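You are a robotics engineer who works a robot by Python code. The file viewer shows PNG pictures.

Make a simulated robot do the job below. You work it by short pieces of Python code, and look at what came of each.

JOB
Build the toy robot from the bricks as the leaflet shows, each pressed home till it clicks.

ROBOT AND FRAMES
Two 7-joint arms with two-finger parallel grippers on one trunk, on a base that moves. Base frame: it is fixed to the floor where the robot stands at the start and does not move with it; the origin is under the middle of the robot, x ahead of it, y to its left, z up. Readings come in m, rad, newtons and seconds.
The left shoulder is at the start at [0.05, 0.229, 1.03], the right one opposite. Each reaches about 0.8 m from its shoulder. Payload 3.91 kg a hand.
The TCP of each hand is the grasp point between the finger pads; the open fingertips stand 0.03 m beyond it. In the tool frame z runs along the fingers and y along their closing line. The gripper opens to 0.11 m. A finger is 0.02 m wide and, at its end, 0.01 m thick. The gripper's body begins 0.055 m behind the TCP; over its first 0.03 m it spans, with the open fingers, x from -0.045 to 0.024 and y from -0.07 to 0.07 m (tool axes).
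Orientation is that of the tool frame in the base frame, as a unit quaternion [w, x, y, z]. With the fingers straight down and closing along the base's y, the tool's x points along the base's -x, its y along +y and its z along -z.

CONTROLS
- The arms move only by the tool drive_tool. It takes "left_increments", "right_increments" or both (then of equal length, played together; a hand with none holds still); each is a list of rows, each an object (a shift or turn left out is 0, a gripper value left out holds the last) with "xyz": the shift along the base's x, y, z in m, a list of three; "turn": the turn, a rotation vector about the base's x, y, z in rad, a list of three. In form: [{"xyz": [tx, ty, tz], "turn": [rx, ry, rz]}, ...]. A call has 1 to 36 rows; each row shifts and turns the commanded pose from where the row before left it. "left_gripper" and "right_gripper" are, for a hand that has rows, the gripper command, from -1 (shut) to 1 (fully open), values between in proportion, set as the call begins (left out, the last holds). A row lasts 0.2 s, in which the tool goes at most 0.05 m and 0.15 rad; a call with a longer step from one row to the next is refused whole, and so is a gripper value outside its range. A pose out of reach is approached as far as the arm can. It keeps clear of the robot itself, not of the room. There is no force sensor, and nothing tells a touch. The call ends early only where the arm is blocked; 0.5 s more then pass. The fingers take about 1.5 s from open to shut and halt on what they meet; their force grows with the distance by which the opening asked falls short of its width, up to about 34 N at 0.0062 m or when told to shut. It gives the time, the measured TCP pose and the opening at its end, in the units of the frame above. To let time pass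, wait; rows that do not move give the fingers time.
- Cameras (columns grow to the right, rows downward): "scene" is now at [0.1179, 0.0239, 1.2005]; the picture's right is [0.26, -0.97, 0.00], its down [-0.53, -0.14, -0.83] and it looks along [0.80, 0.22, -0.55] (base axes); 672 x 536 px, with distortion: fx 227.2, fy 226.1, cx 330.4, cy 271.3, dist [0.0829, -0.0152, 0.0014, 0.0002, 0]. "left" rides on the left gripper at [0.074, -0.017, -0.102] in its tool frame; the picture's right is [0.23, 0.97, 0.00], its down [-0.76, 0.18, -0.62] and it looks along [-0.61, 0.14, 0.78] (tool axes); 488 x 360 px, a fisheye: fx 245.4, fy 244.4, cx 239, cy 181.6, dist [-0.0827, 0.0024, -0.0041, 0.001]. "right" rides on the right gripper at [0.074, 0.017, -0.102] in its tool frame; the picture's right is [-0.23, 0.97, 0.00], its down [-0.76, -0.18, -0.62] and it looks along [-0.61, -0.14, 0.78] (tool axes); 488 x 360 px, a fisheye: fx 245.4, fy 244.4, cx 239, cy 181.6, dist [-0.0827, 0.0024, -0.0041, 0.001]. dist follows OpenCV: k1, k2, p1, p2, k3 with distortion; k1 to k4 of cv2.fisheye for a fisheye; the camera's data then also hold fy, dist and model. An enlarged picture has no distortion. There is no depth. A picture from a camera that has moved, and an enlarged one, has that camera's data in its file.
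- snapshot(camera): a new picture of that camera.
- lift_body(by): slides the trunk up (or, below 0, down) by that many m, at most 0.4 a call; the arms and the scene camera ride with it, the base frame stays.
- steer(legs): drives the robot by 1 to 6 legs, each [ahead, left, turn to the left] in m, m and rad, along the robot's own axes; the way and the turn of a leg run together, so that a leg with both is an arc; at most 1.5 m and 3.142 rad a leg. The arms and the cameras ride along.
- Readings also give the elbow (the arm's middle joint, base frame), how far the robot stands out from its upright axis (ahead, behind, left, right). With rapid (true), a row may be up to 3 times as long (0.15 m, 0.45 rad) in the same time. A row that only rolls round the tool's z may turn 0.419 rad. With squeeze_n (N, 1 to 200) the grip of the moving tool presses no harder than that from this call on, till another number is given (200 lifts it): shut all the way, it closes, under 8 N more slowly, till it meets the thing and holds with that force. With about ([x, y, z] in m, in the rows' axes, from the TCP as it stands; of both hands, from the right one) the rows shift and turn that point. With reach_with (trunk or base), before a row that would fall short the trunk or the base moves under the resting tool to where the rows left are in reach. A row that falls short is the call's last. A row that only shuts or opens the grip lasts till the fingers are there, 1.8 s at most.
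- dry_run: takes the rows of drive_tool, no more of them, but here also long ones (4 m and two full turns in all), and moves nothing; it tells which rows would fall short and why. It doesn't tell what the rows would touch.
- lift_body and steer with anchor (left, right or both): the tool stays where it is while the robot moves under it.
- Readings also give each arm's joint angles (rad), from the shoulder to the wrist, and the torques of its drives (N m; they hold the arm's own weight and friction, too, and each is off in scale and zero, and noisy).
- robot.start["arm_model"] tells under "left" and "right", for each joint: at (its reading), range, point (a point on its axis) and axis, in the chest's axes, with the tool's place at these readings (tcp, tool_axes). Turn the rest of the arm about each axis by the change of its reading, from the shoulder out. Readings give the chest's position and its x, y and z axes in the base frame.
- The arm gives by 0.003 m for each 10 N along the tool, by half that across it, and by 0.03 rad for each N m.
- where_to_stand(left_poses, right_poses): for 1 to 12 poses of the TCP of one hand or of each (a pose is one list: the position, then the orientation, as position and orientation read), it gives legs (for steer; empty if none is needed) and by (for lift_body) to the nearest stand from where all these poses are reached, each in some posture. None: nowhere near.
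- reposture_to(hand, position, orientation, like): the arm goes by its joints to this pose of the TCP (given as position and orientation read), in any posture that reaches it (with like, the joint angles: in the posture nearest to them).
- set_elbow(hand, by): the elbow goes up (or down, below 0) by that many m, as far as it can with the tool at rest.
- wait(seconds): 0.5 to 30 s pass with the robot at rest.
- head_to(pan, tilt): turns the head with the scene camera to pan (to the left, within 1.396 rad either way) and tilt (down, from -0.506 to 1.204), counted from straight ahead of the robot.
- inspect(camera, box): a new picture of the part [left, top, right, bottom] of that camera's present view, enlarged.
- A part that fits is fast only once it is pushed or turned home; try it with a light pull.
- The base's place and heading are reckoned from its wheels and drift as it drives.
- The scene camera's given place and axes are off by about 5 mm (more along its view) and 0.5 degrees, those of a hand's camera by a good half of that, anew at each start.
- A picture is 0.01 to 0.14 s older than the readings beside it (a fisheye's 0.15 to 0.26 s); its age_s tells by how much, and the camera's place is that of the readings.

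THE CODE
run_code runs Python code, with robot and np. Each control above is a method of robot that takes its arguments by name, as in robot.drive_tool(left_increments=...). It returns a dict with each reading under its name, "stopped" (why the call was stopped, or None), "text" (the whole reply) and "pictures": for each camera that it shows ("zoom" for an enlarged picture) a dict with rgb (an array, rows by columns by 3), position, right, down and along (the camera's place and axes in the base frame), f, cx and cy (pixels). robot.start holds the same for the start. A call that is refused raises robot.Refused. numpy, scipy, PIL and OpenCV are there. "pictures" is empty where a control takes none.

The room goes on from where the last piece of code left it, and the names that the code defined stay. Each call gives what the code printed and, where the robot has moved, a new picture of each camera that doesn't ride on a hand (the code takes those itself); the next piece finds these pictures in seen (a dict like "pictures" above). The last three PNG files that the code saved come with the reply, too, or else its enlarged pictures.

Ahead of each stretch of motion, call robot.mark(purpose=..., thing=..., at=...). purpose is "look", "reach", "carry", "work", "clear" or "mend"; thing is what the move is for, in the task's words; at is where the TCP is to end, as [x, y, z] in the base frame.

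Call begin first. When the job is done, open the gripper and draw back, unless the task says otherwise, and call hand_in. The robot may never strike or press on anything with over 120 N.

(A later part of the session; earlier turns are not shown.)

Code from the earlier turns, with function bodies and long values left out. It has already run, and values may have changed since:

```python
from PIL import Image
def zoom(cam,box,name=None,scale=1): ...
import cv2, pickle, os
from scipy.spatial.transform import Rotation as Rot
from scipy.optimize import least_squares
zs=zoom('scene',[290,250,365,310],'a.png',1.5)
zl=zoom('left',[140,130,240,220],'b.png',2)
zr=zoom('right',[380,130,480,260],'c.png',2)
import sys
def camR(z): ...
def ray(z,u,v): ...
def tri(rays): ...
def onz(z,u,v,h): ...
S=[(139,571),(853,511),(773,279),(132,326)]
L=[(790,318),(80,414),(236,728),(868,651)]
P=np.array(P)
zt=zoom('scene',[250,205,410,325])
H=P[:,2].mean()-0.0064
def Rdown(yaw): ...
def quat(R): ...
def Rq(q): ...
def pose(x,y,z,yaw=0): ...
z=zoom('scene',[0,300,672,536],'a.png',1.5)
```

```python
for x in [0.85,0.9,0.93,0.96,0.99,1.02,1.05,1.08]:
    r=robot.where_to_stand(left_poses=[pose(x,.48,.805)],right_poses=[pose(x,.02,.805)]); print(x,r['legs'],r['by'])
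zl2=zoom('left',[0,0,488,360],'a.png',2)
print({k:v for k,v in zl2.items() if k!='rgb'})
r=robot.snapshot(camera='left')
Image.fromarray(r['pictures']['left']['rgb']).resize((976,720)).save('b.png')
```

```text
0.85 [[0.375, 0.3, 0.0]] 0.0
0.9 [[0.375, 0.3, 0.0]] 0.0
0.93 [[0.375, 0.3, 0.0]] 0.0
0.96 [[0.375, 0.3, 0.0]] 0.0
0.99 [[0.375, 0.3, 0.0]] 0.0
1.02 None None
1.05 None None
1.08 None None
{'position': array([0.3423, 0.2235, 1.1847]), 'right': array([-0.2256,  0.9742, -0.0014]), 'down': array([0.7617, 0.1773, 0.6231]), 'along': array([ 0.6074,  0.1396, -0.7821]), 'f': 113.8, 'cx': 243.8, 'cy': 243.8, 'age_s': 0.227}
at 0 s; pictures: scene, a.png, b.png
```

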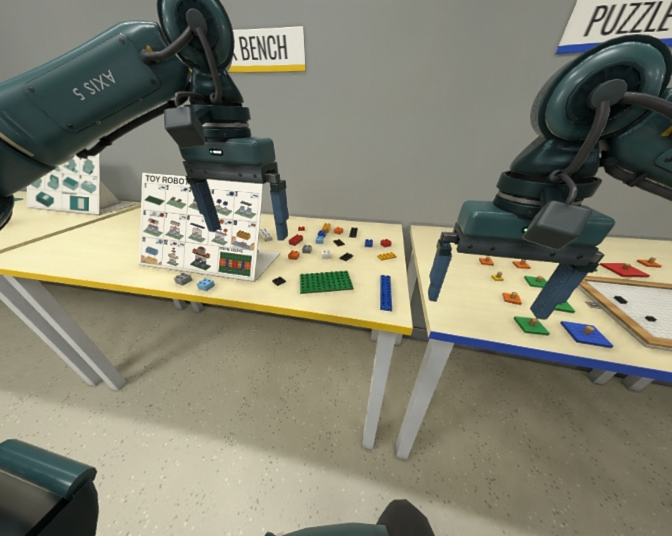

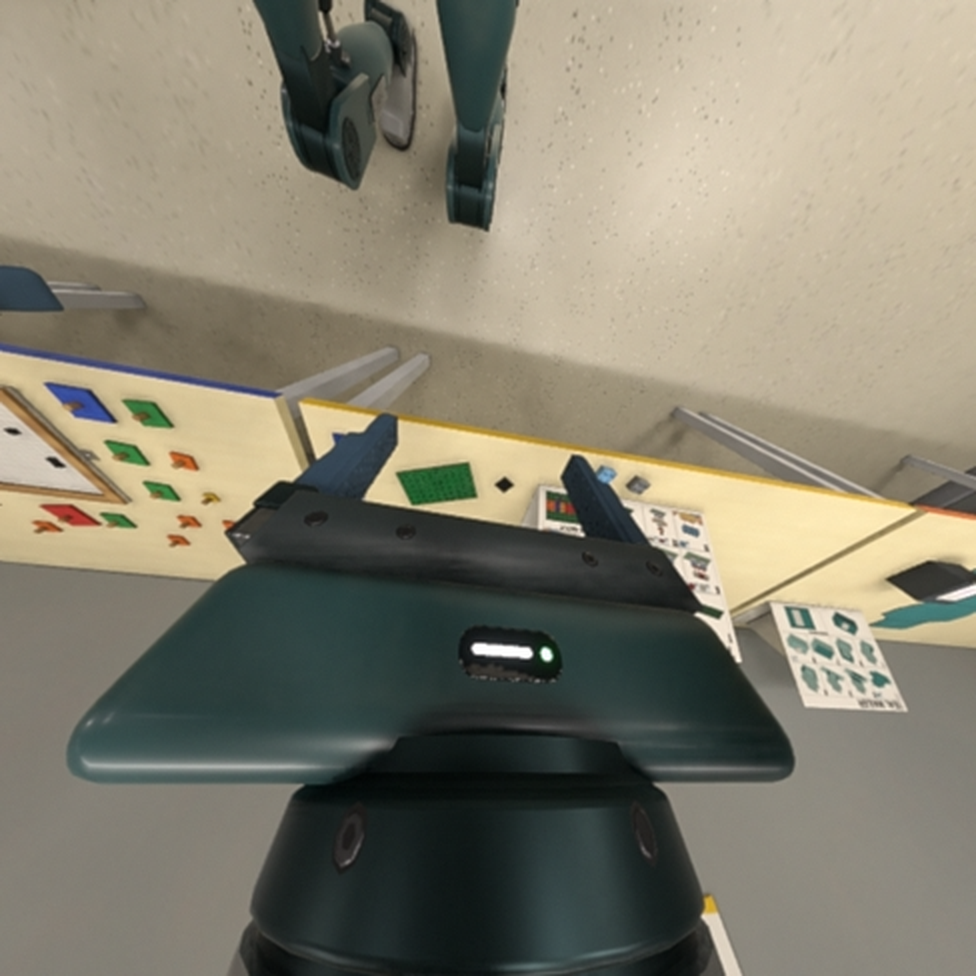

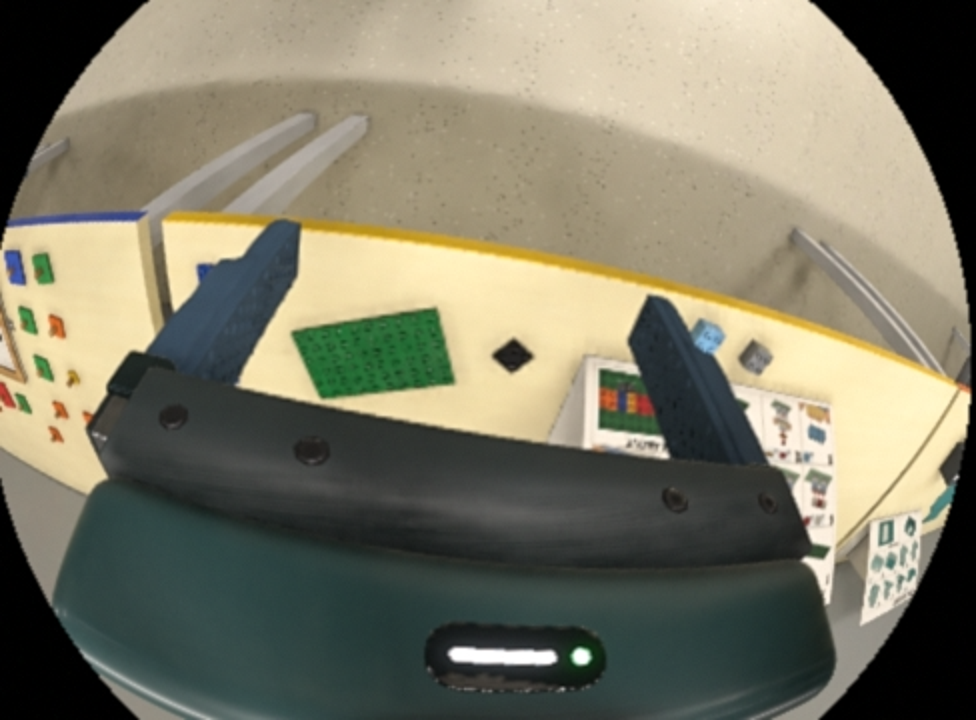

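```python
import datetime,time
LIB=r'''
DIM=dict(p=0.016,hp=0.0064,hb=0.0192,ro=0.0047,ri=0.003,hs=0.004,gap=0.0002)
def Rz(a): 
    c,s=np.cos(a),np.sin(a); return np.array([[c,-s,0],[s,c,0],[0,0,1.]])
def T_(R,t):
    T=np.eye(4);T[:3,:3]=R;T[:3,3]=t;return T
def Tv(v): return T_(Rot.from_rotvec(v[3:6]).as_matrix(),v[:3])
def vT(T): return np.r_[T[:3,3],Rot.from_matrix(T[:3,:3]).as_rotvec()]
def Ti(T): return T_(T[:3,:3].T,-T[:3,:3].T@T[:3,3])
def Txy(x,y,z,a): return T_(Rz(a),[x,y,z])
def app(T,P): return np.asarray(P)@T[:3,:3].T+T[:3,3]
def yawof(T): return np.arctan2(T[1,0],T[0,0])
def camT(z): return T_(camR(z),z['position'])
def hgt(sh,D=None):
    D=D or DIM; return D['hb'] if sh[2]=='b' else D['hp']
def studs(sh,D=None):
    D=D or DIM
    return np.array([[(i-(sh[0]-1)/2)*D['p'],(j-(sh[1]-1)/2)*D['p']] for i in range(sh[0]) for j in range(sh[1])])
def edges(sh,D=None,step=0.0016,nc=16):
    D=D or DIM
    a=(sh[0]*D['p']-D['gap'])/2;b=(sh[1]*D['p']-D['gap'])/2;h=hgt(sh,D)
    P=[];Tn=[];K=[]
    def line(p,q,n,k):
        s=(np.arange(n)+.5)/n; p=np.array(p,float);q=np.array(q,float)
        P.append(p+s[:,None]*(q-p));Tn.append(np.tile((q-p)/np.linalg.norm(q-p),(n,1)));K.append(np.full(n,k))
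    for z,k in((0,0),(h,1)):
        for s in(-1,1):
            line([-a,s*b,z],[a,s*b,z],int(sh[0]*0.016/step),k);line([s*a,-b,z],[s*a,b,z],int(sh[1]*0.016/step),k)
    for s in(-1,1):
        for t in(-1,1): line([s*a,t*b,0],[s*a,t*b,h],10 if sh[2]=='b' else 3,2)
    th=(np.arange(nc)+.5)*2*np.pi/nc;c=np.c_[np.cos(th),np.sin(th),0*th];tn=np.c_[-np.sin(th),np.cos(th),0*th]
    for s in studs(sh,D):
        for r,z,k in((D['ro'],h+D['hs'],3),(D['ri'],h+D['hs'],4),(D['ro'],h,5)):
            P.append(c*r+[s[0],s[1],z]);Tn.append(tn);K.append(np.full(nc,k))
    return np.vstack(P),np.vstack(Tn),np.concatenate(K)
def hitbox(o,P,T,lo,hi):
    Tn=Ti(T);o=app(Tn,o);d=app(Tn,P)-o
    d=np.where(abs(d)<1e-12,1e-12,d)
    t1=(np.array(lo)-o)/d;t2=(np.array(hi)-o)/d
    tn=np.minimum(t1,t2).max(1);tf=np.maximum(t1,t2).min(1)
    return (tn<tf)&(tn<1)&(tf>0)
def hitpiece(o,P,sh,T,m=-4e-5):
    D=DIM;a=(sh[0]*D['p']-D['gap'])/2+m;b=(sh[1]*D['p']-D['gap'])/2+m;h=hgt(sh)
    hit=hitbox(o,P,T,[-a,-b,-m],[a,b,h+m])
    cand=np.where(hitbox(o,P,T,[-a,-b,h],[a,b,h+D['hs']+m])&~hit)[0]
    if len(cand):
        Tn=Ti(T);ol=app(Tn,o);d=app(Tn,P[cand])-ol
        dz=np.where(abs(d[:,2])<1e-9,1e-9,d[:,2])
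        t1=(h-ol[2])/dz;t2=(h+D['hs']+m-ol[2])/dz
        ta=np.clip(np.minimum(t1,t2),0,1);tb=np.clip(np.maximum(t1,t2),0,1)
        S=studs(sh)-ol[:2]
        tt=(d[:,:2]@S.T)/((d[:,:2]**2).sum(1)[:,None]+1e-12)
        tt=np.clip(tt,ta[:,None],tb[:,None])
        dd=np.linalg.norm(tt[:,:,None]*d[:,None,:2]-S[None],axis=2)
        hit[cand]|=(dd.min(1)<D['ro']+m)&(tb>ta)
    return hit
def proj(z,Pc): return np.c_[z['f']*Pc[:,0]/Pc[:,2]+z['cx'],z['f']*Pc[:,1]/Pc[:,2]+z['cy']]
def prep(z):
    if 'g' not in z:
        g=np.log(z['rgb'].astype(np.float32)+25.)
        z['g']=cv2.GaussianBlur(g,(0,0),0.8)
    return z['g']
def search(z,uv,n,rng,thr=0.012):
    g=prep(z);s=np.arange(-rng-1,rng+1.01,0.5)
    t=np.c_[-n[:,1],n[:,0]];pr=0
    for k in(-1.2,0,1.2):
        q=uv[:,None,:]+s[None,:,None]*n[:,None,:]+k*t[:,None,:]
        pr=pr+cv2.remap(g,q[...,0].astype(np.float32),q[...,1].astype(np.float32),cv2.INTER_LINEAR,borderMode=cv2.BORDER_REPLICATE)/3
    d=np.sqrt(((pr[:,2:]-pr[:,:-2])**2).mean(2));s=s[1:-1]
    pk=np.zeros_like(d,bool);pk[:,1:-1]=(d[:,1:-1]>=d[:,2:])&(d[:,1:-1]>d[:,:-2])
    sc=np.where(pk&(d>thr),np.sqrt(d)*np.exp(-.5*(s/(rng*.6))**2),0)
    i=sc.argmax(1);ar=np.arange(len(i));ok=sc[ar,i]>0;i=np.clip(i,1,len(s)-2)
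    a,b,c=d[ar,i-1],d[ar,i],d[ar,i+1]
    off=s[i]+0.5*np.clip(0.5*(a-c)/(a-2*b+c-1e-9),-1,1)
    return off,ok,np.clip(b/0.05,0,1)**.5
def visedges(z,Tc,sh,T,occ,boxes,kinds=None,D=None):
    P,Tn,K=edges(sh,D);W=app(T,P);o=Tc[:3,3]
    Pc=app(Ti(Tc),W);uv=proj(z,Pc);H,Wd=z['rgb'].shape[:2]
    v=(Pc[:,2]>0.01)&(uv[:,0]>4)&(uv[:,0]<Wd-5)&(uv[:,1]>4)&(uv[:,1]<H-5)
    if kinds is not None: v&=np.isin(K,kinds)
    idx=np.where(v)[0]
    if len(idx): idx=idx[~hitpiece(o,W[idx],sh,T)]
    for s2,T2 in occ:
        if len(idx): idx=idx[~hitpiece(o,W[idx],s2,T2,-8e-5)]
    for T2,lo,hi in boxes:
        if len(idx): idx=idx[~hitbox(o,W[idx],T2,lo,hi)]
    n=proj(z,app(Ti(Tc),app(T,P[idx]+1e-4*Tn[idx])))-uv[idx]
    n=np.c_[-n[:,1],n[:,0]];n/=np.linalg.norm(n,axis=1)[:,None]+1e-12
    return idx,P[idx],uv[idx],n,K[idx]
def efit(model,x0,prior=None,rngs=(10,6,4,3,2),kinds=None,sig=0.5,verbose=False,scale=1e-3):
    """model(x)-> list of views: (z,Tcam,[(shape,T,fit?)],boxes). prior(x)->residuals (in sigmas)."""
    x=np.array(x0,float)
    for rng in rngs:
        C=[]
        for vi,(z,Tc,ps,boxes) in enumerate(model(x)):
            for pi,(sh,T,ft) in enumerate(ps):
                if not ft: continue
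                occ=[(s,t) for j,(s,t,_) in enumerate(ps) if j!=pi]
                idx,P,uv,n,K=visedges(z,Tc,sh,T,occ,boxes,kinds)
                if len(idx)<1: continue
                off,ok,w=search(z,uv,n,rng)
                w=w*np.where(K==5,0.5,1)*np.where(K==0,0.7,1)
                C.append((vi,pi,P[ok],(uv+off[:,None]*n)[ok],n[ok],w[ok]))
        s=max(sig,rng/4)
        def raw(x):
            V=model(x);r=[]
            for vi,pi,P,q,n,w in C:
                z,Tc,ps,_=V[vi]
                r.append(((proj(z,app(Ti(Tc)@ps[pi][1],P))-q)*n).sum(1))
            return np.concatenate(r)
        w0=np.concatenate([c[5] for c in C])
        for it in range(4):
            r=raw(x);w=w0/np.sqrt(1+(r/s)**2)/s/3
            f=lambda x:np.r_[raw(x)*w,prior(x) if prior else []]
            f0=f(x);J=np.array([(f(x+np.eye(len(x))[i]*1e-6)-f0)/1e-6 for i in range(len(x))]).T
            A=J.T@J+np.eye(len(x))*1e-3
            x=x-np.linalg.solve(A,J.T@f0)
        r=raw(x)
        if verbose: print(rng,len(r),np.median(abs(r)),x)
    info=dict(n=len(r),med=float(np.median(abs(r))),inl=float((abs(r)<1).mean()),sd=np.sqrt(np.diag(np.linalg.inv(A))),C=C,A=A,r=r)
    return x,info
def overlay(view,name=None,sc=2,gam=0.7):
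    z,Tc,ps,boxes=view
    im=(255*(z['rgb']/255.)**gam).astype(np.uint8)
    im=cv2.resize(im,None,fx=sc,fy=sc,interpolation=cv2.INTER_CUBIC)
    for pi,(sh,T,ft) in enumerate(ps):
        occ=[(s,t) for j,(s,t,_) in enumerate(ps) if j!=pi]
        idx,P,uv,n,K=visedges(z,Tc,sh,T,occ,boxes)
        for (u,v),k in zip(uv,K):
            if k==5: continue
            cv2.circle(im,(int(((u+.5)*sc-.5)*16),int(((v+.5)*sc-.5)*16)),18,(255,0,255) if ft else (0,255,255),-1,cv2.LINE_AA,4)
    if name: Image.fromarray(im).save(name)
    return im
'''
exec(LIB)
c=P.mean(0)
def m(x): 
    return [(zs,camT(zs),[((10,6,'p'),Txy(*x[:4]),1)],[])]
# init from corners in scene picture
def cornfit(z,pts,sh,x0,free_z=True):
    a,b,h=sh[0]*.008,sh[1]*.008,hgt(sh)
    Pl=np.array([[-a,-b,h],[a,-b,h],[a,b,h],[-a,b,h]])
    return least_squares(lambda x:(proj(z,app(Ti(camT(z))@Txy(*x),Pl))-pts).ravel(),x0).x
xs=cornfit(zs,np.array(S)/1.5,(10,6,'p'),[.67,.19,.775,-1.2]); xl=cornfit(zl,np.array(L)/2,(10,6,'p'),[.67,.19,.775,-1.2])
print(xs,xl)
out={}
for nm,z,x0 in(('a',zs,xs),('b',zl,xl)):
    m=lambda x:[(z,camT(z),[((10,6,'p'),Txy(*x0)@Tv(x),1)],[])]
    x,info=efit(m,np.zeros(6),rngs=(3,2,2))
    print(x,info['n'],info['med'],info['inl'],info['sd']); overlay(m(x)[0],nm+'.png',sc=2); out[nm]=Txy(*x0)@Tv(x)
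```

```text
[ 0.6747  0.1907  0.7728 -1.1764] [ 0.6709  0.1863  0.7813 -1.1874]
[-0.0003 -0.0017  0.0017  0.0028 -0.0026 -0.0021] 2785 0.38076835239245377 0.9102333931777379 [0.     0.0003 0.0002 0.0008 0.0008 0.0009]
[ 0.0001 -0.0011  0.0012  0.0044 -0.0005  0.0041] 2890 0.3563106611837576 0.9643598615916955 [0.0001 0.0002 0.0002 0.0013 0.0013 0.0008]
at 0 s; pictures: a.png, b.png
```

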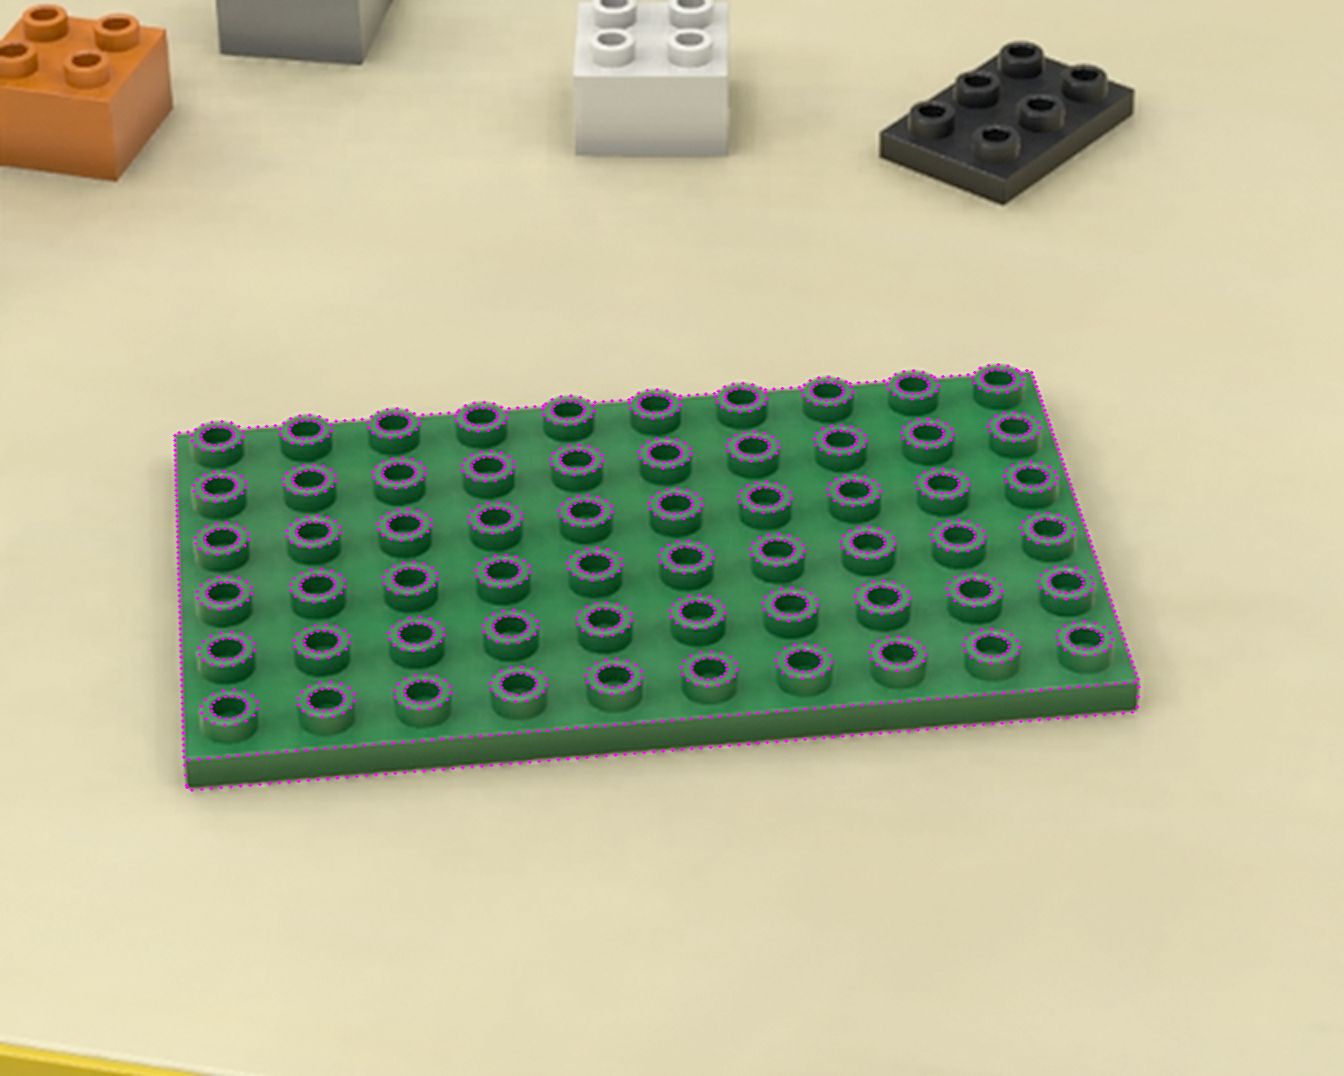

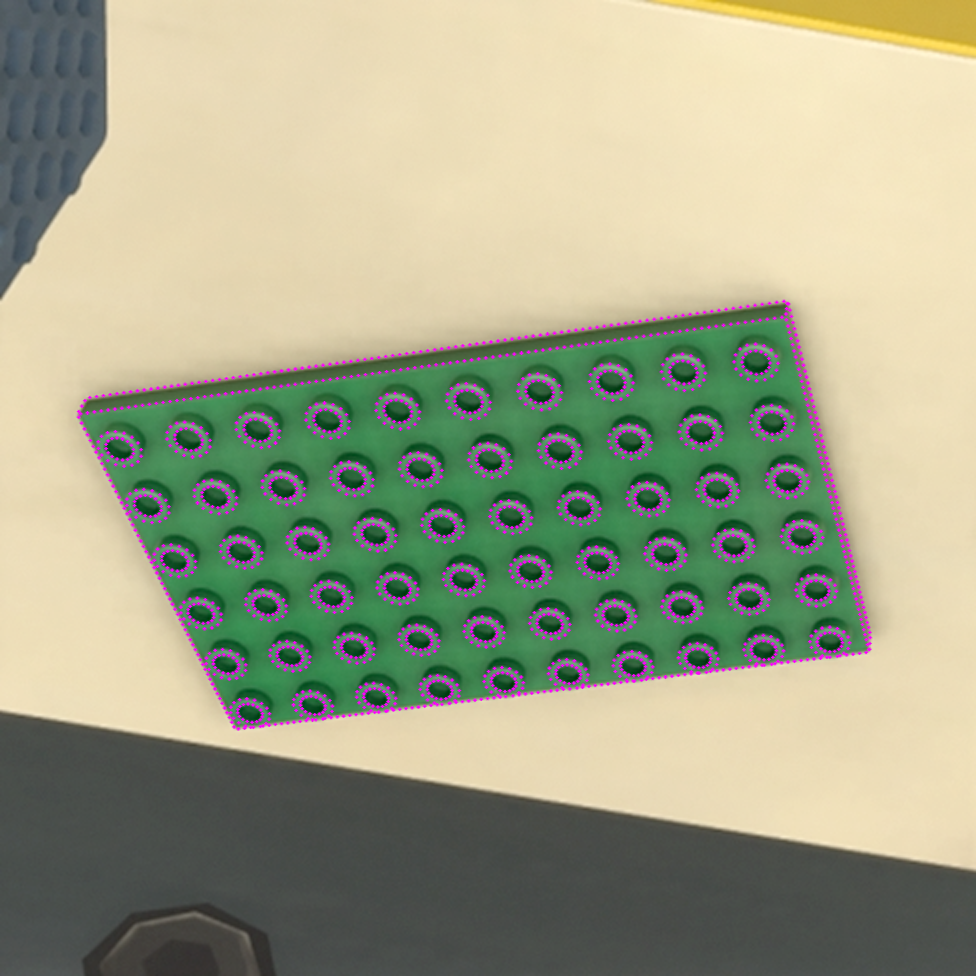

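```python
def fitdims(views,keys,rngs=(3,2,2)):
    # views: (z,sh,T)
    x=np.r_[[DIM[k] for k in keys],np.zeros(6*len(views))];nk=len(keys)
    for rng in rngs:
        D=dict(DIM);D.update(zip(keys,x[:nk]));old=dict(DIM);DIM.update(D);C=[]
        for i,(z,sh,T,bx) in enumerate(views):
            idx,Pp,uv,n,K=visedges(z,camT(z),sh,T@Tv(x[nk+6*i:nk+6*i+6]),[],bx)
            off,ok,w=search(z,uv,n,rng);C.append((idx[ok],(uv+off[:,None]*n)[ok],n[ok],w[ok]))
        DIM.update(old)
        def f(x):
            D=dict(DIM);D.update(zip(keys,x[:nk]));r=[]
            for i,(z,sh,T,bx) in enumerate(views):
                idx,q,n,w=C[i]
                r.append(w*((proj(z,app(Ti(camT(z))@T@Tv(x[nk+6*i:nk+6*i+6]),edges(sh,D)[0][idx]))-q)*n).sum(1))
            return np.concatenate(r)
        s=least_squares(f,x,loss='cauchy',f_scale=0.4,x_scale=1e-3);x=s.x
        print(dict(zip(keys,np.round(x[:nk]*1e3,2))),np.median(abs(s.fun)))
    return x
x=fitdims([(zs,(10,6,'p'),out['a'],[]),(zl,(10,6,'p'),out['b'],[])],['hp','ro','ri','hs','gap'])
for i,k in enumerate('ab'): print(vT(out[k]@Tv(x[5+6*i:11+6*i])))
za=zoom('scene',[255,215,335,275],'a.png',1.5);zb=zoom('scene',[315,215,400,275],'b.png',1.5);zc=zoom('scene',[165,260,225,300],'c.png',1.5)
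```

```text
{'hp': np.float64(6.01), 'ro': np.float64(4.54), 'ri': np.float64(2.77), 'hs': np.float64(4.16), 'gap': np.float64(0.67)} 0.17687973225759102
{'hp': np.float64(6.01), 'ro': np.float64(4.55), 'ri': np.float64(2.77), 'hs': np.float64(4.16), 'gap': np.float64(0.67)} 0.17149621610806376
{'hp': np.float64(6.0), 'ro': np.float64(4.55), 'ri': np.float64(2.77), 'hs': np.float64(4.16), 'gap': np.float64(0.67)} 0.17091335929988943
[ 0.6716  0.1899  0.7759  0.0006 -0.0034 -1.1782]
[ 0.6693  0.1859  0.7836  0.0041 -0.003  -1.1831]
at 0 s; pictures: a.png, b.png, c.png
```

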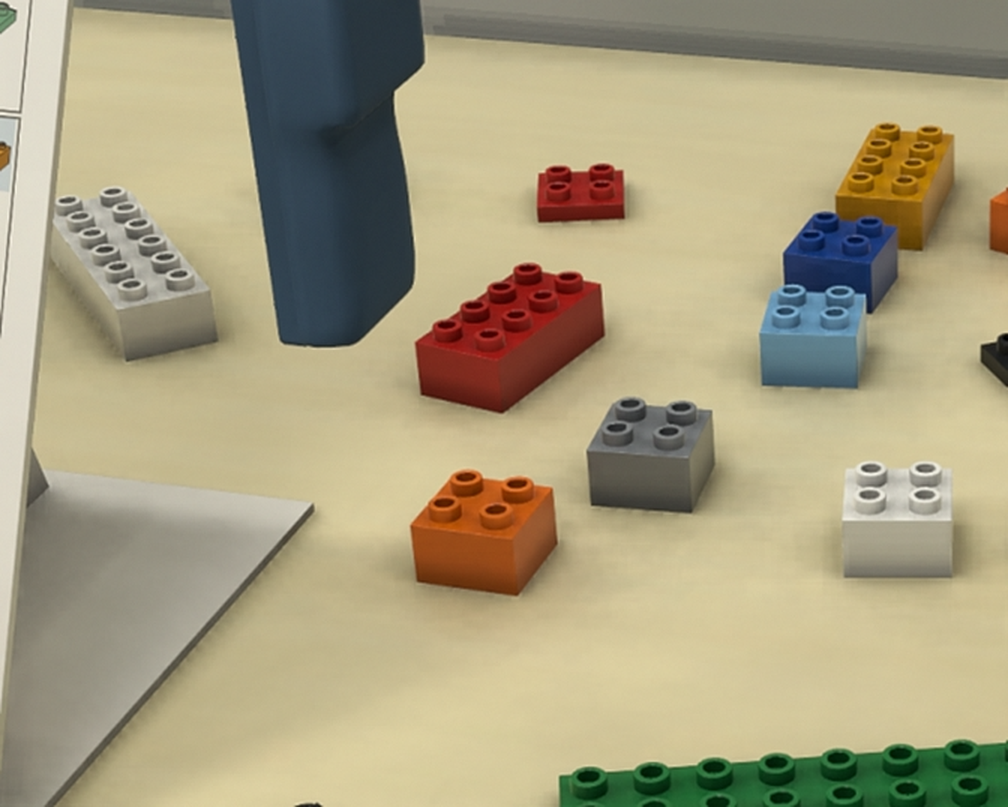

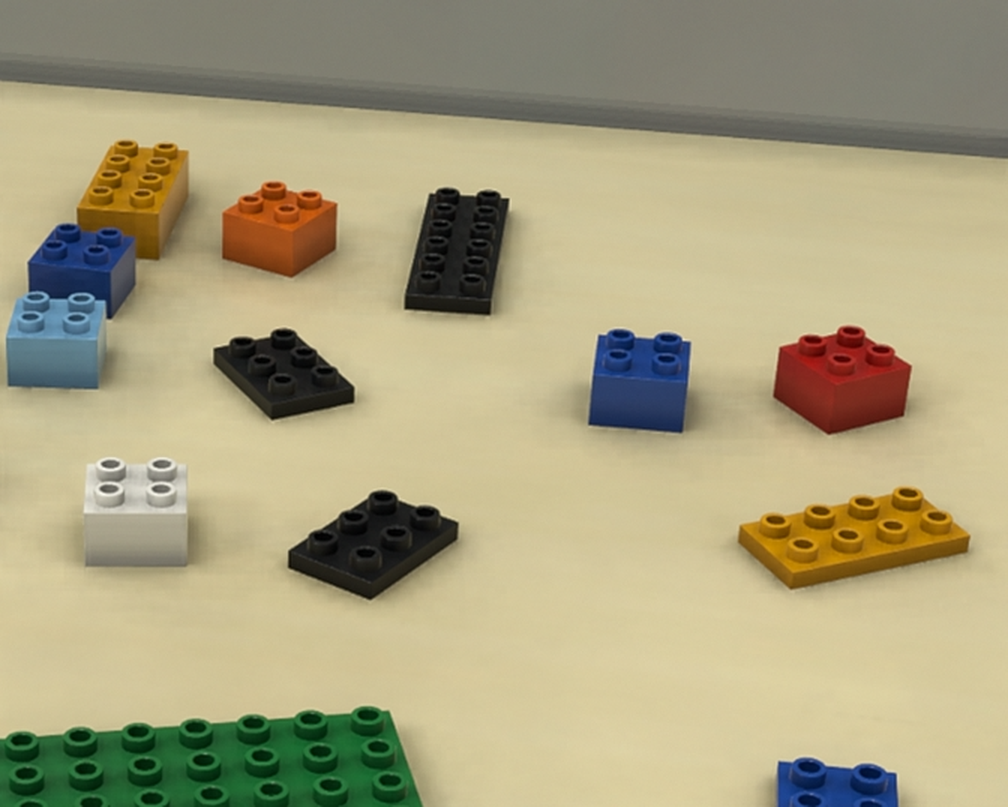

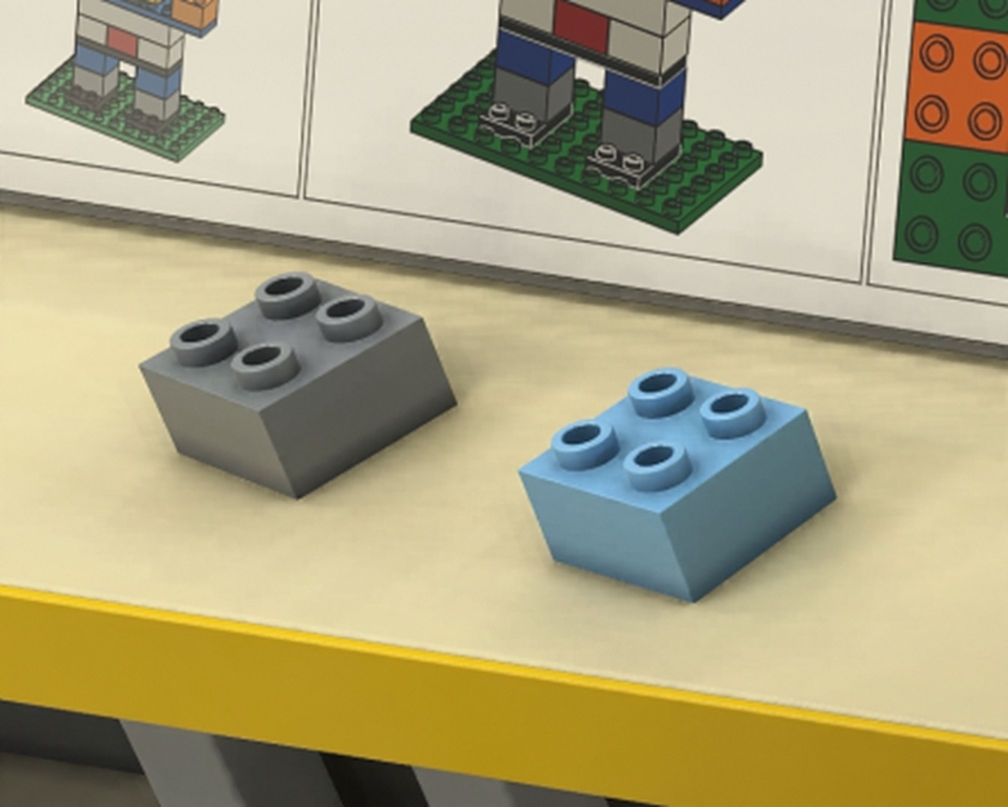

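```python
LIB2=r'''
def prep(z):
    if 'g2' not in z:
        z['g2']=cv2.GaussianBlur(z['rgb'].astype(np.float32),(0,0),0.8)
    return z['g2']
def search(z,uv,n,rng,thr=0.012):
    g=prep(z);s=np.arange(-rng-1,rng+1.01,0.5)
    t=np.c_[-n[:,1],n[:,0]];pr=0
    for k in(-1.2,0,1.2):
        q=uv[:,None,:]+s[None,:,None]*n[:,None,:]+k*t[:,None,:]
        pr=pr+cv2.remap(g,q[...,0].astype(np.float32),q[...,1].astype(np.float32),cv2.INTER_LINEAR,borderMode=cv2.BORDER_REPLICATE)/3
    d=np.sqrt(((pr[:,2:]-pr[:,:-2])**2).mean(2));s=s[1:-1]
    dn=d/(pr[:,1:-1].mean(2)*.7+40)
    pk=np.zeros_like(d,bool);pk[:,1:-1]=(d[:,1:-1]>=d[:,2:])&(d[:,1:-1]>d[:,:-2])
    sc=np.where(pk&(dn>thr),np.sqrt(dn)*np.exp(-.5*(s/(rng*.6))**2),0)
    i=sc.argmax(1);ar=np.arange(len(i));ok=sc[ar,i]>0;i=np.clip(i,1,len(s)-2)
    a,b,c=d[ar,i-1],d[ar,i],d[ar,i+1]
    off=s[i]+0.5*np.clip(0.5*(a-c)/(a-2*b+c-1e-9),-1,1)
    return off,ok,np.clip(dn[ar,i]/0.05,0,1)**.5
'''
exec(LIB2)
x=fitdims([(zs,(10,6,'p'),out['a'],[]),(zl,(10,6,'p'),out['b'],[])],['hp','ro','ri','hs','gap'])
for i,k in enumerate('ab'): print(vT(out[k]@Tv(x[5+6*i:11+6*i])))
H0=0.7755
zd=zoom('scene',[265,265,400,320])
zbl=zoom('scene',[355,268,415,316])
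# name: shape, picture, two diagonal top corners + a third on the long side (pixels at 1.5x)
def init2(z,sh,p1,p2,sc=1.5):
    # p1,p2: centres of the two diagonal corner studs' tops ; returns both mirror solutions scored by fit
    h=H0+hgt(sh)+DIM['hs'];a=onz(z,p1[0]/sc,p1[1]/sc,h);b=onz(z,p2[0]/sc,p2[1]/sc,h)
    c=(a+b)/2;ang=np.arctan2(*(b-a)[1::-1]);d=np.arctan2(sh[1]-1,sh[0]-1);best=None
    for yw in (ang-d,ang+d):
        m=lambda x:[(z,camT(z),[(sh,Txy(x[0],x[1],H0,x[2]),1)],[])]
        x,info=efit(m,[c[0],c[1],yw],rngs=(4,3,2))
        s=info['inl']*info['n']
        if best is None or s>best[0]: best=(s,x,info)
    return best[1],best[2]
PC={}
for n,sh,z,p1,p2 in [('w26',(6,2,'b'),za,(68,203),(180,277)),('redpl',(2,2,'p'),za,(558,172),(601,186)),('red24',(4,2,'b'),za,(446,327),(568,277)),('yel',(4,2,'b'),za,(861,180),(929,131)),('blue1',(2,2,'b'),za,(825,218),(856,242)),('lb1',(2,2,'b'),za,(792,291),(835,314)),('grey1',(2,2,'b'),za,(630,404),(668,432)),('or2',(2,2,'b'),za,(466,478),(496,511)),('white1',(2,2,'b'),za,(870,469),(925,495)),
 ('or1',(2,2,'b'),zb,(250,201),(309,197)),('k26',(6,2,'p'),zb,(429,277),(489,195)),('k23a',(3,2,'p'),zb,(241,344),(325,373)),('k23b',(3,2,'p'),zb,(322,538),(425,513)),('blue2',(2,2,'b'),zb,(620,336),(666,358)),('red',(2,2,'b'),zb,(812,341),(880,350)),('ypl',(4,2,'p'),zb,(775,521),(936,517)),
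 ('greyF',(2,2,'b'),zc,(202,335),(349,311)),('lbF',(2,2,'b'),zc,(583,437),(732,406))]:
    x,info=init2(z,sh,p1,p2);PC[n]=dict(sh=sh,T=Txy(x[0],x[1],H0,x[2]))
    print(n,x[:2],round(np.degrees(x[2]),1),info['n'],round(info['med'],2),round(info['inl'],2))
Image.fromarray(zd['rgb']).resize((1008,807)).save('c.png')
overlay((za,camT(za),[(p['sh'],p['T'],1) for p in PC.values()],[]),'a.png');overlay((zb,camT(zb),[(p['sh'],p['T'],1) for p in PC.values()],[]),'b.png');
```

```text
{'hp': np.float64(5.98), 'ro': np.float64(4.55), 'ri': np.float64(2.84), 'hs': np.float64(4.2), 'gap': np.float64(0.48)} 0.15754765587818442
{'hp': np.float64(6.0), 'ro': np.float64(4.55), 'ri': np.float64(2.84), 'hs': np.float64(4.2), 'gap': np.float64(0.49)} 0.14978729422764053
{'hp': np.float64(6.0), 'ro': np.float64(4.55), 'ri': np.float64(2.84), 'hs': np.float64(4.2), 'gap': np.float64(0.49)} 0.14851596868130545
[ 0.6717  0.1899  0.7758  0.0008 -0.0035 -1.1783]
[ 0.6693  0.1859  0.7836  0.0038 -0.0029 -1.1832]
w26 [0.9283 0.536 ] -135.9 672 0.42 0.79
redpl [1.0462 0.4162] -158.9 269 0.51 0.94
red24 [0.9152 0.3891] -9.9 508 0.47 0.95
yel [1.0687 0.3017] 4.8 497 0.44 0.93
blue1 [0.9991 0.3015] -180.4 292 0.52 0.89
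lb1 [0.9404 0.2929] -168.9 290 0.4 0.94
grey1 [0.8489 0.316 ] -173.6 298 0.43 0.95
or2 [0.7913 0.3467] -179.4 298 0.43 0.95
white1 [0.8297 0.2324] -164.7 277 0.32 0.97
or1 [1.0561 0.2403] -108.6 294 0.43 0.96
k26 [1.0696 0.1734] 5.4 675 0.47 0.8
k23a [0.9496 0.2135] -140.9 376 0.52 0.86
k23b [0.8422 0.1588] -23.0 378 0.47 0.86
blue2 [0.9633 0.0918] -175.4 262 0.43 0.9
red [0.9819 0.0255] -139.4 288 0.49 0.92
ypl [0.8849 0.0147] -53.9 487 0.37 0.95
greyF [0.5642 0.6117] -100.7 294 0.44 0.84
lbF [0.5569 0.5273] -96.9 296 0.4 0.87
at 0 s; pictures: c.png, a.png, b.png
```

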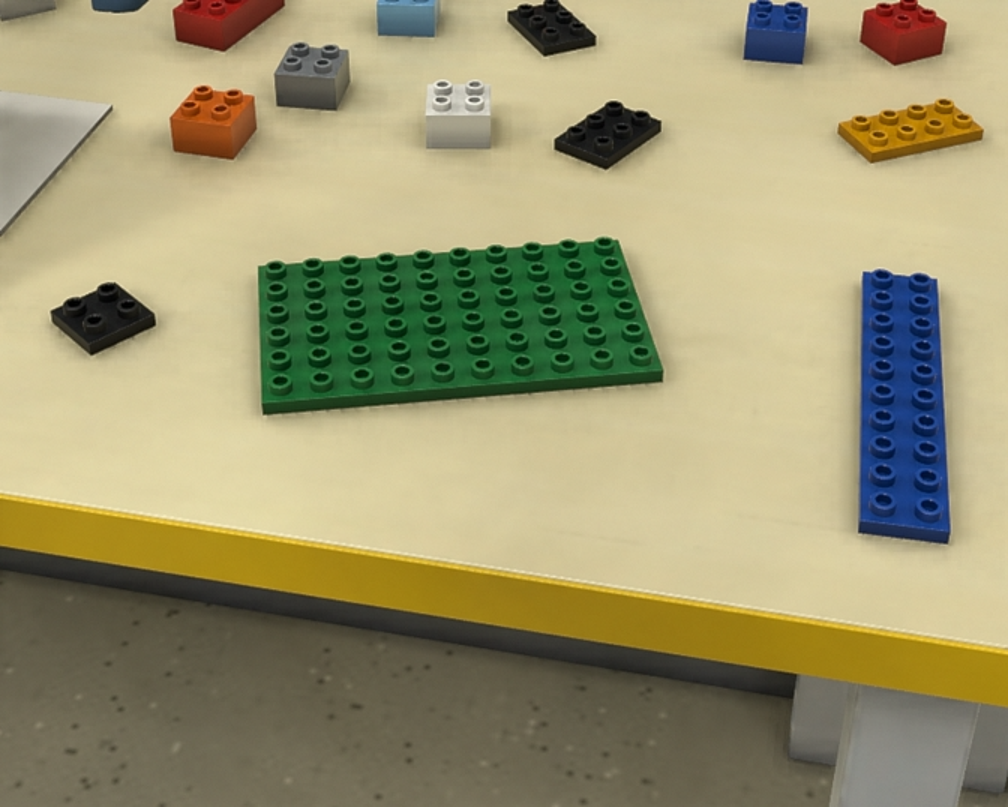

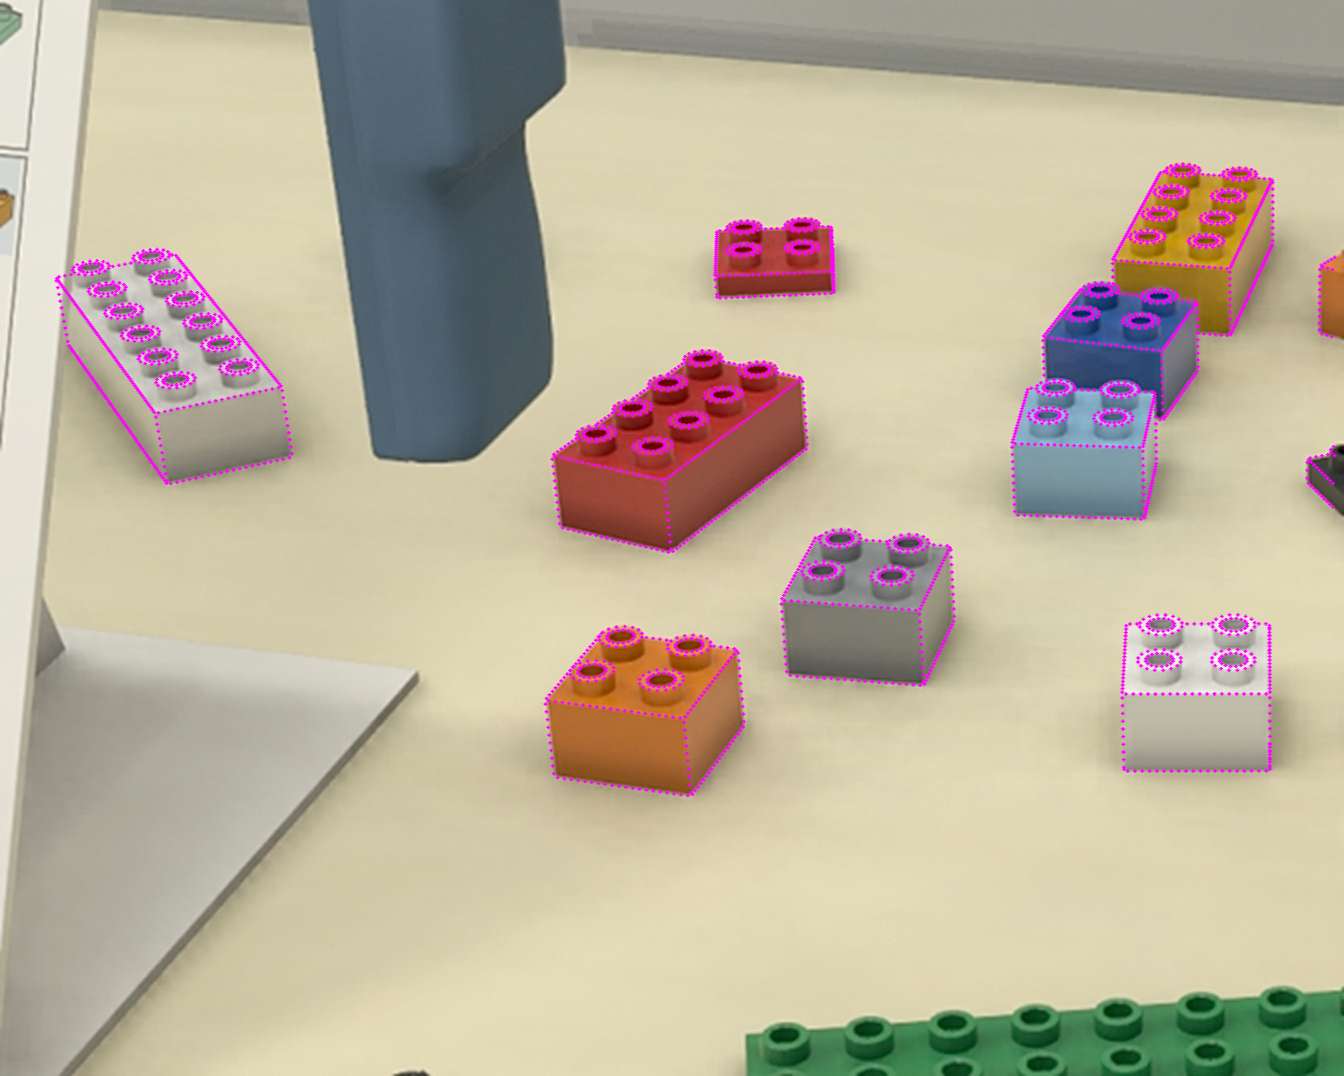

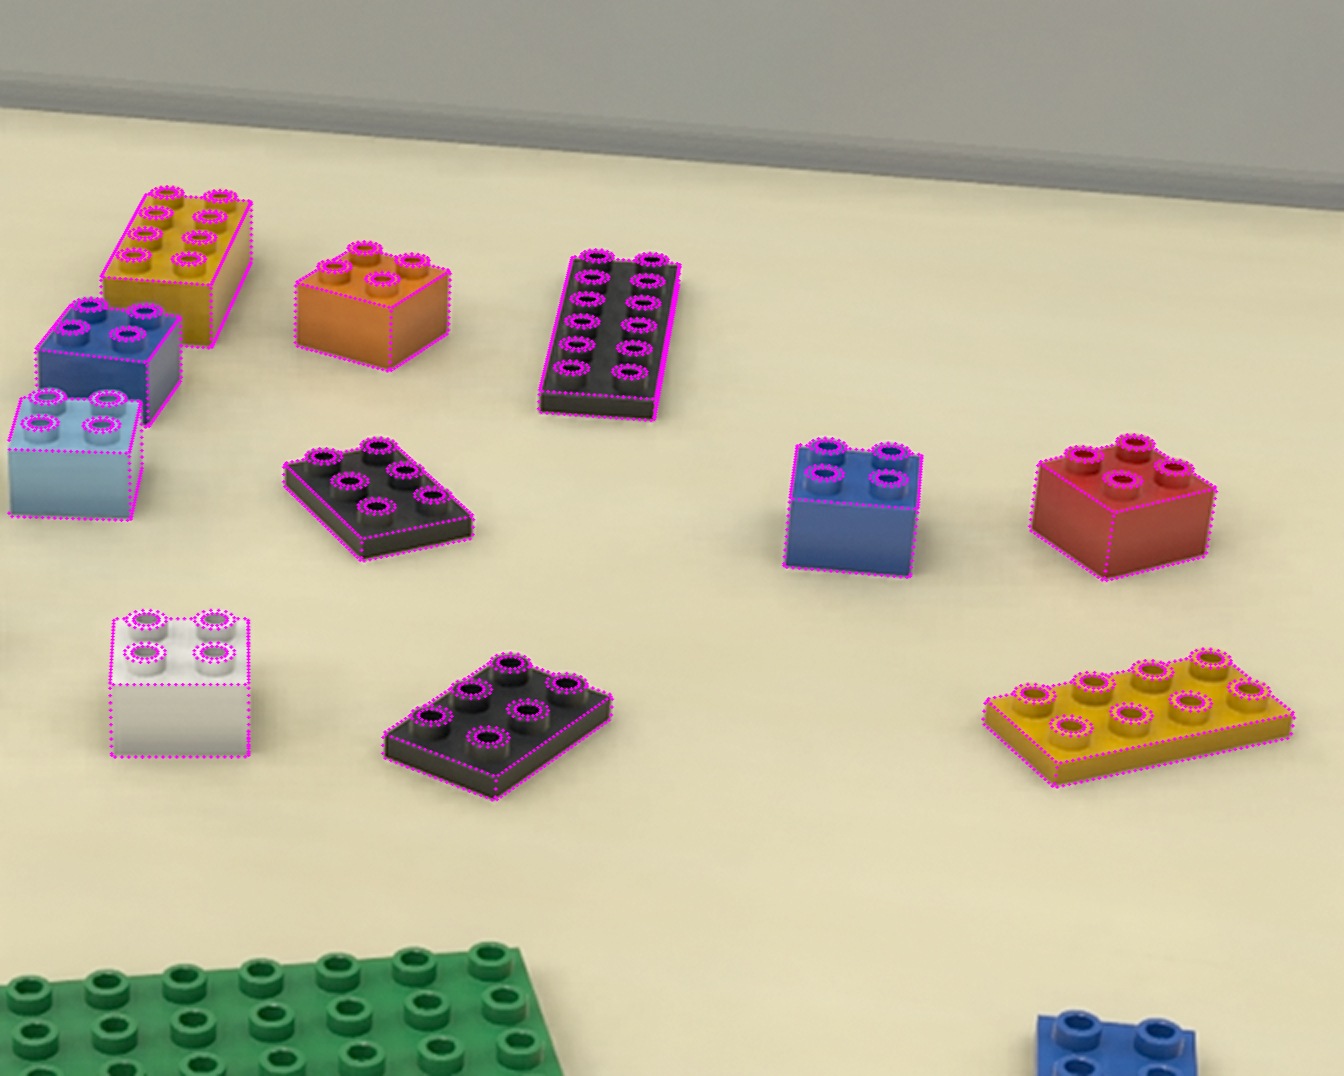

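```python
DIM.update(hp=0.0061,ro=0.00455,ri=0.00285,hs=0.0042,gap=0.0004)
for n,sh,z,p1,p2 in [('k22',(2,2,'p'),zd,(73,304),(127,305)),('b210',(10,2,'p'),zd,(883,502),(918,279))]:
    x,info=init2(z,sh,p1,p2);PC[n]=dict(sh=sh,T=Txy(x[0],x[1],H0,x[2]))
    print(n,x[:2],round(np.degrees(x[2]),1),info['n'],round(info['med'],2),round(info['inl'],2))
PC['base']=dict(sh=(10,6,'p'),T=Txy(.6717,.1899,H0,-1.1783))
for u,v in [(0,493),(1008,647)]: print('edge',onz(zd,u/1.5,v/1.5,H0))
zlf=zoom('scene',[130,165,280,290])
BL=onz(zlf,62,428,H0);BR=onz(zlf,530,498,H0);print(BL,BR)
e=(BL-BR)/np.linalg.norm(BL-BR)
for (u,v),B in (((82,47),BL),((568,80),BR)):
    o,d=ray(zlf,u,v);t=((B-o)@e)/(d@e);print('top',o+t*d)
zw=zoom('scene',[340,300,480,470],'a.png',1.5)
AM=robot.start['arm_model']
def fk(side,q,full=False):
    a=AM[side];T=np.eye(4);pts=[];ax=[]
    for i in range(7):
        p=np.array(a['point'][i]);w=np.array(a['axis'][i]);w=w/np.linalg.norm(w)
        pts.append(app(T,p));ax.append(T[:3,:3]@w)
        R=Rot.from_rotvec(w*(q[i]-a['at'][i])).as_matrix();T=T@T_(R,p-R@p)
    u,s,vt=np.linalg.svd(np.array(a['tool_axes']).T)
    Tt=T@T_(u@vt,a['tcp'])
    return (Tt,np.array(pts),np.array(ax)) if full else Tt
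def ik(side,T,q0,it=60,marg=0.02):
    q=np.array(q0,float);rg=np.array(AM[side]['range'])
    for i in range(it):
        Tt,p,a=fk(side,q,True)
        e=np.r_[T[:3,3]-Tt[:3,3],0.3*Rot.from_matrix(T[:3,:3]@Tt[:3,:3].T).as_rotvec()]
        if np.linalg.norm(e)<2e-5: break
        J=np.r_[np.cross(a,Tt[:3,3]-p).T,0.3*a.T]
        for k in range(3):
            dq=J.T@np.linalg.solve(J@J.T+1e-4*np.eye(6),e)
            bad=((q<=rg[:,0]+marg+1e-6)&(dq<0))|((q>=rg[:,1]-marg-1e-6)&(dq>0))
            if not bad.any(): break
            J[:,bad]=0
        dq*=min(1,0.3/abs(dq).max());q=np.clip(q+dq,rg[:,0]+marg,rg[:,1]-marg)
    return q,np.linalg.norm(e)
q0=AM['right']['at']
for d in [0.16,0.2,0.22,0.25,0.3,0.55,0.58,0.59,0.6,0.61,0.62]:
    q,e=ik('right',T_(Rdown(-1.2),[0.05+d,-.229,0.81-1.03]),q0);print(d,q,round(e,4),fk('right',q,True)[1][3])
```

```text
k22 [0.6362 0.3321] -123.0 274 0.36 0.84
b210 [0.6715 0.0053] 4.4 1163 0.3 0.94
edge [0.5292 0.322  0.7755]
edge [ 0.5481 -0.0384  0.7755]
[0.6078 0.8276 0.7755] [0.6208 0.4087 0.7755]
top [0.7581 0.8322 1.0389]
top [0.7699 0.4133 1.036 ]
0.16 [ 0.961   1.1657 -1.0987  2.4933 -1.6858  1.7246 -0.6691] 0.0589 [ 0.1688 -0.5069 -0.0719]
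0.2 [ 1.1927  1.1952 -1.3197  2.4933 -1.6911  1.6304 -0.6624] 0.0254 [ 0.1743 -0.5103 -0.044 ]
0.22 [ 1.3039  1.2026 -1.4284  2.4933 -1.6987  1.5864 -0.6584] 0.0087 [ 0.1762 -0.5111 -0.0316]
0.25 [ 1.3649  1.1733 -1.4771  2.4237 -1.6955  1.5672 -0.6947] 0.0 [ 0.1859 -0.5071 -0.0264]
0.3 [ 1.3781  1.0886 -1.466   2.2412 -1.6815  1.5742 -0.7939] 0.0 [ 0.2088 -0.4945 -0.0288]
0.55 [ 1.4481  0.5011 -1.4297  1.0281 -1.7051  1.5851 -1.4232] 0.0 [ 0.3297 -0.3605 -0.0316]
0.58 [ 1.466   0.3729 -1.4261  0.7656 -1.7149  1.5739 -1.5563] 0.0 [ 0.3446 -0.3235 -0.0281]
0.59 [ 1.4742  0.3169 -1.4251  0.6507 -1.7181  1.5675 -1.6143] 0.0 [ 0.3497 -0.3068 -0.0261]
0.6 [ 1.485   0.2451 -1.4243  0.5032 -1.7208  1.5582 -1.6887] 0.0 [ 0.3547 -0.285  -0.0233]
0.61 [ 1.5058  0.106  -1.4227  0.2176 -1.7225  1.5381 -1.8324] 0.0 [ 0.3599 -0.2421 -0.0172]
0.62 [ 1.5182  0.0269 -1.4354  0.0549 -1.7099  1.5226 -1.9139] 0.012 [ 0.3602 -0.2175 -0.0136]
at 0 s; pictures: a.png
```

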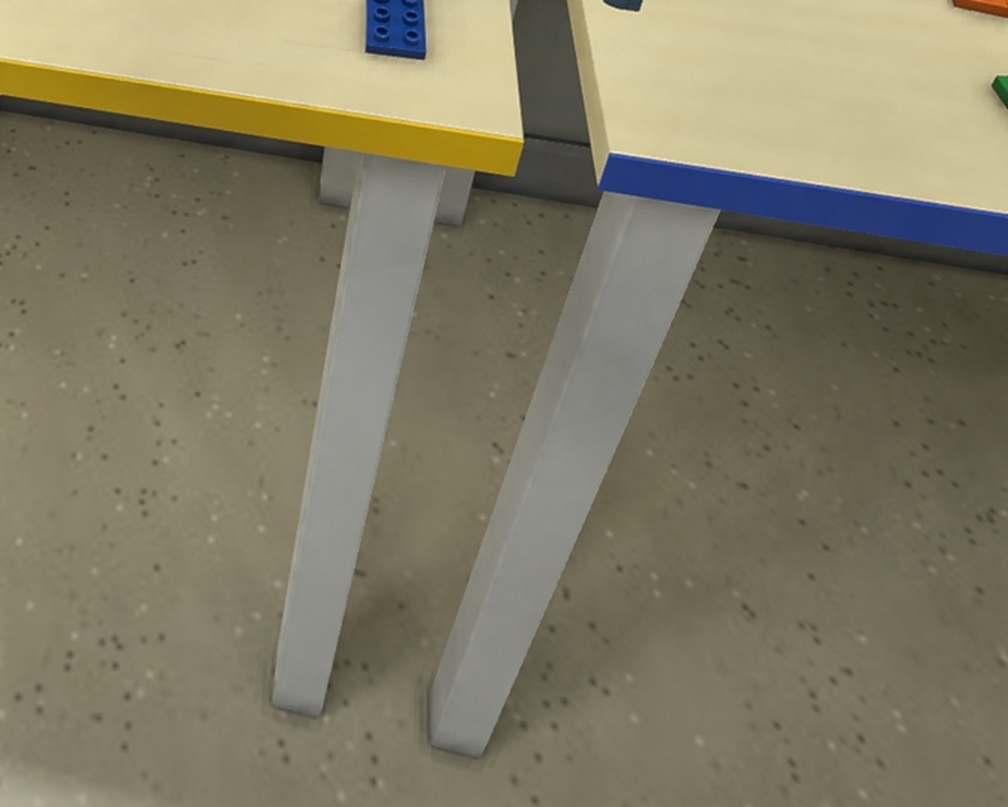

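```python
for a,b in (((448,250),(340,182)),((590,200),(470,228))):
    print(tri([ray(zr,a[0]/2,a[1]/2),ray(zl2,b[0]/2,b[1]/2)]))
for u,v in ((273,705),(322,716)): print('leg',onz(zw,u/1.5,v/1.5,0))
for rp in ([pose(1.10,.2,.805,-1.2)],[pose(1.07,.3,.805,-1.2)],[pose(1.046,.416,.805,-1.2),pose(.93,.536,.805,-.8),pose(1.07,.3,.805,0)],[pose(1.12,.25,.805,-1.2)]):
    r=robot.where_to_stand(right_poses=rp); print(r['legs'],r['by'])
    r=robot.where_to_stand(right_poses=rp,left_poses=[pose(.564,.612,.81,0)]); print('  ',r['legs'],r['by'])
r=robot.dry_run(left_increments=[{'xyz':[-.155,.12,-.08]}]);print(r['text'])
```

```text
(array([ 0.199, -0.165,  0.324]), [np.float64(0.00016205044582066335), np.float64(0.0001620504458207115)])
(array([0.2096, 0.1497, 0.3861]), [np.float64(0.0021223722117120554), np.float64(0.0021223722117120693)])
leg [0.5712 0.0036 0.    ]
leg [ 0.5743 -0.0401  0.    ]
[[0.3, 0.225, 0.0], [0.0, 0.0, 1.047]] 0.0
   [[0.3, 0.225, 0.0], [0.0, 0.0, 1.047]] 0.0
[[0.3, 0.3, 0.0], [0.0, 0.0, 1.047]] 0.0
   [[0.3, 0.375, 0.0], [0.0, 0.0, 1.047]] 0.0
[[0.3, 0.375, 0.0], [0.0, 0.0, 1.047]] 0.0
   [[0.3, 0.375, 0.0], [0.0, 0.0, 1.047]] 0.0
None None
   None None
left hand would fall short: row 1 (row 1: joint 6 at its end (1 is at the shoulder); short by 0.007 m and 0.0 rad; another posture of the arm reaches the last pose; with reach_with the robot looks for a place from which the rows are in reach)
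at 0 s; pictures: scene
```

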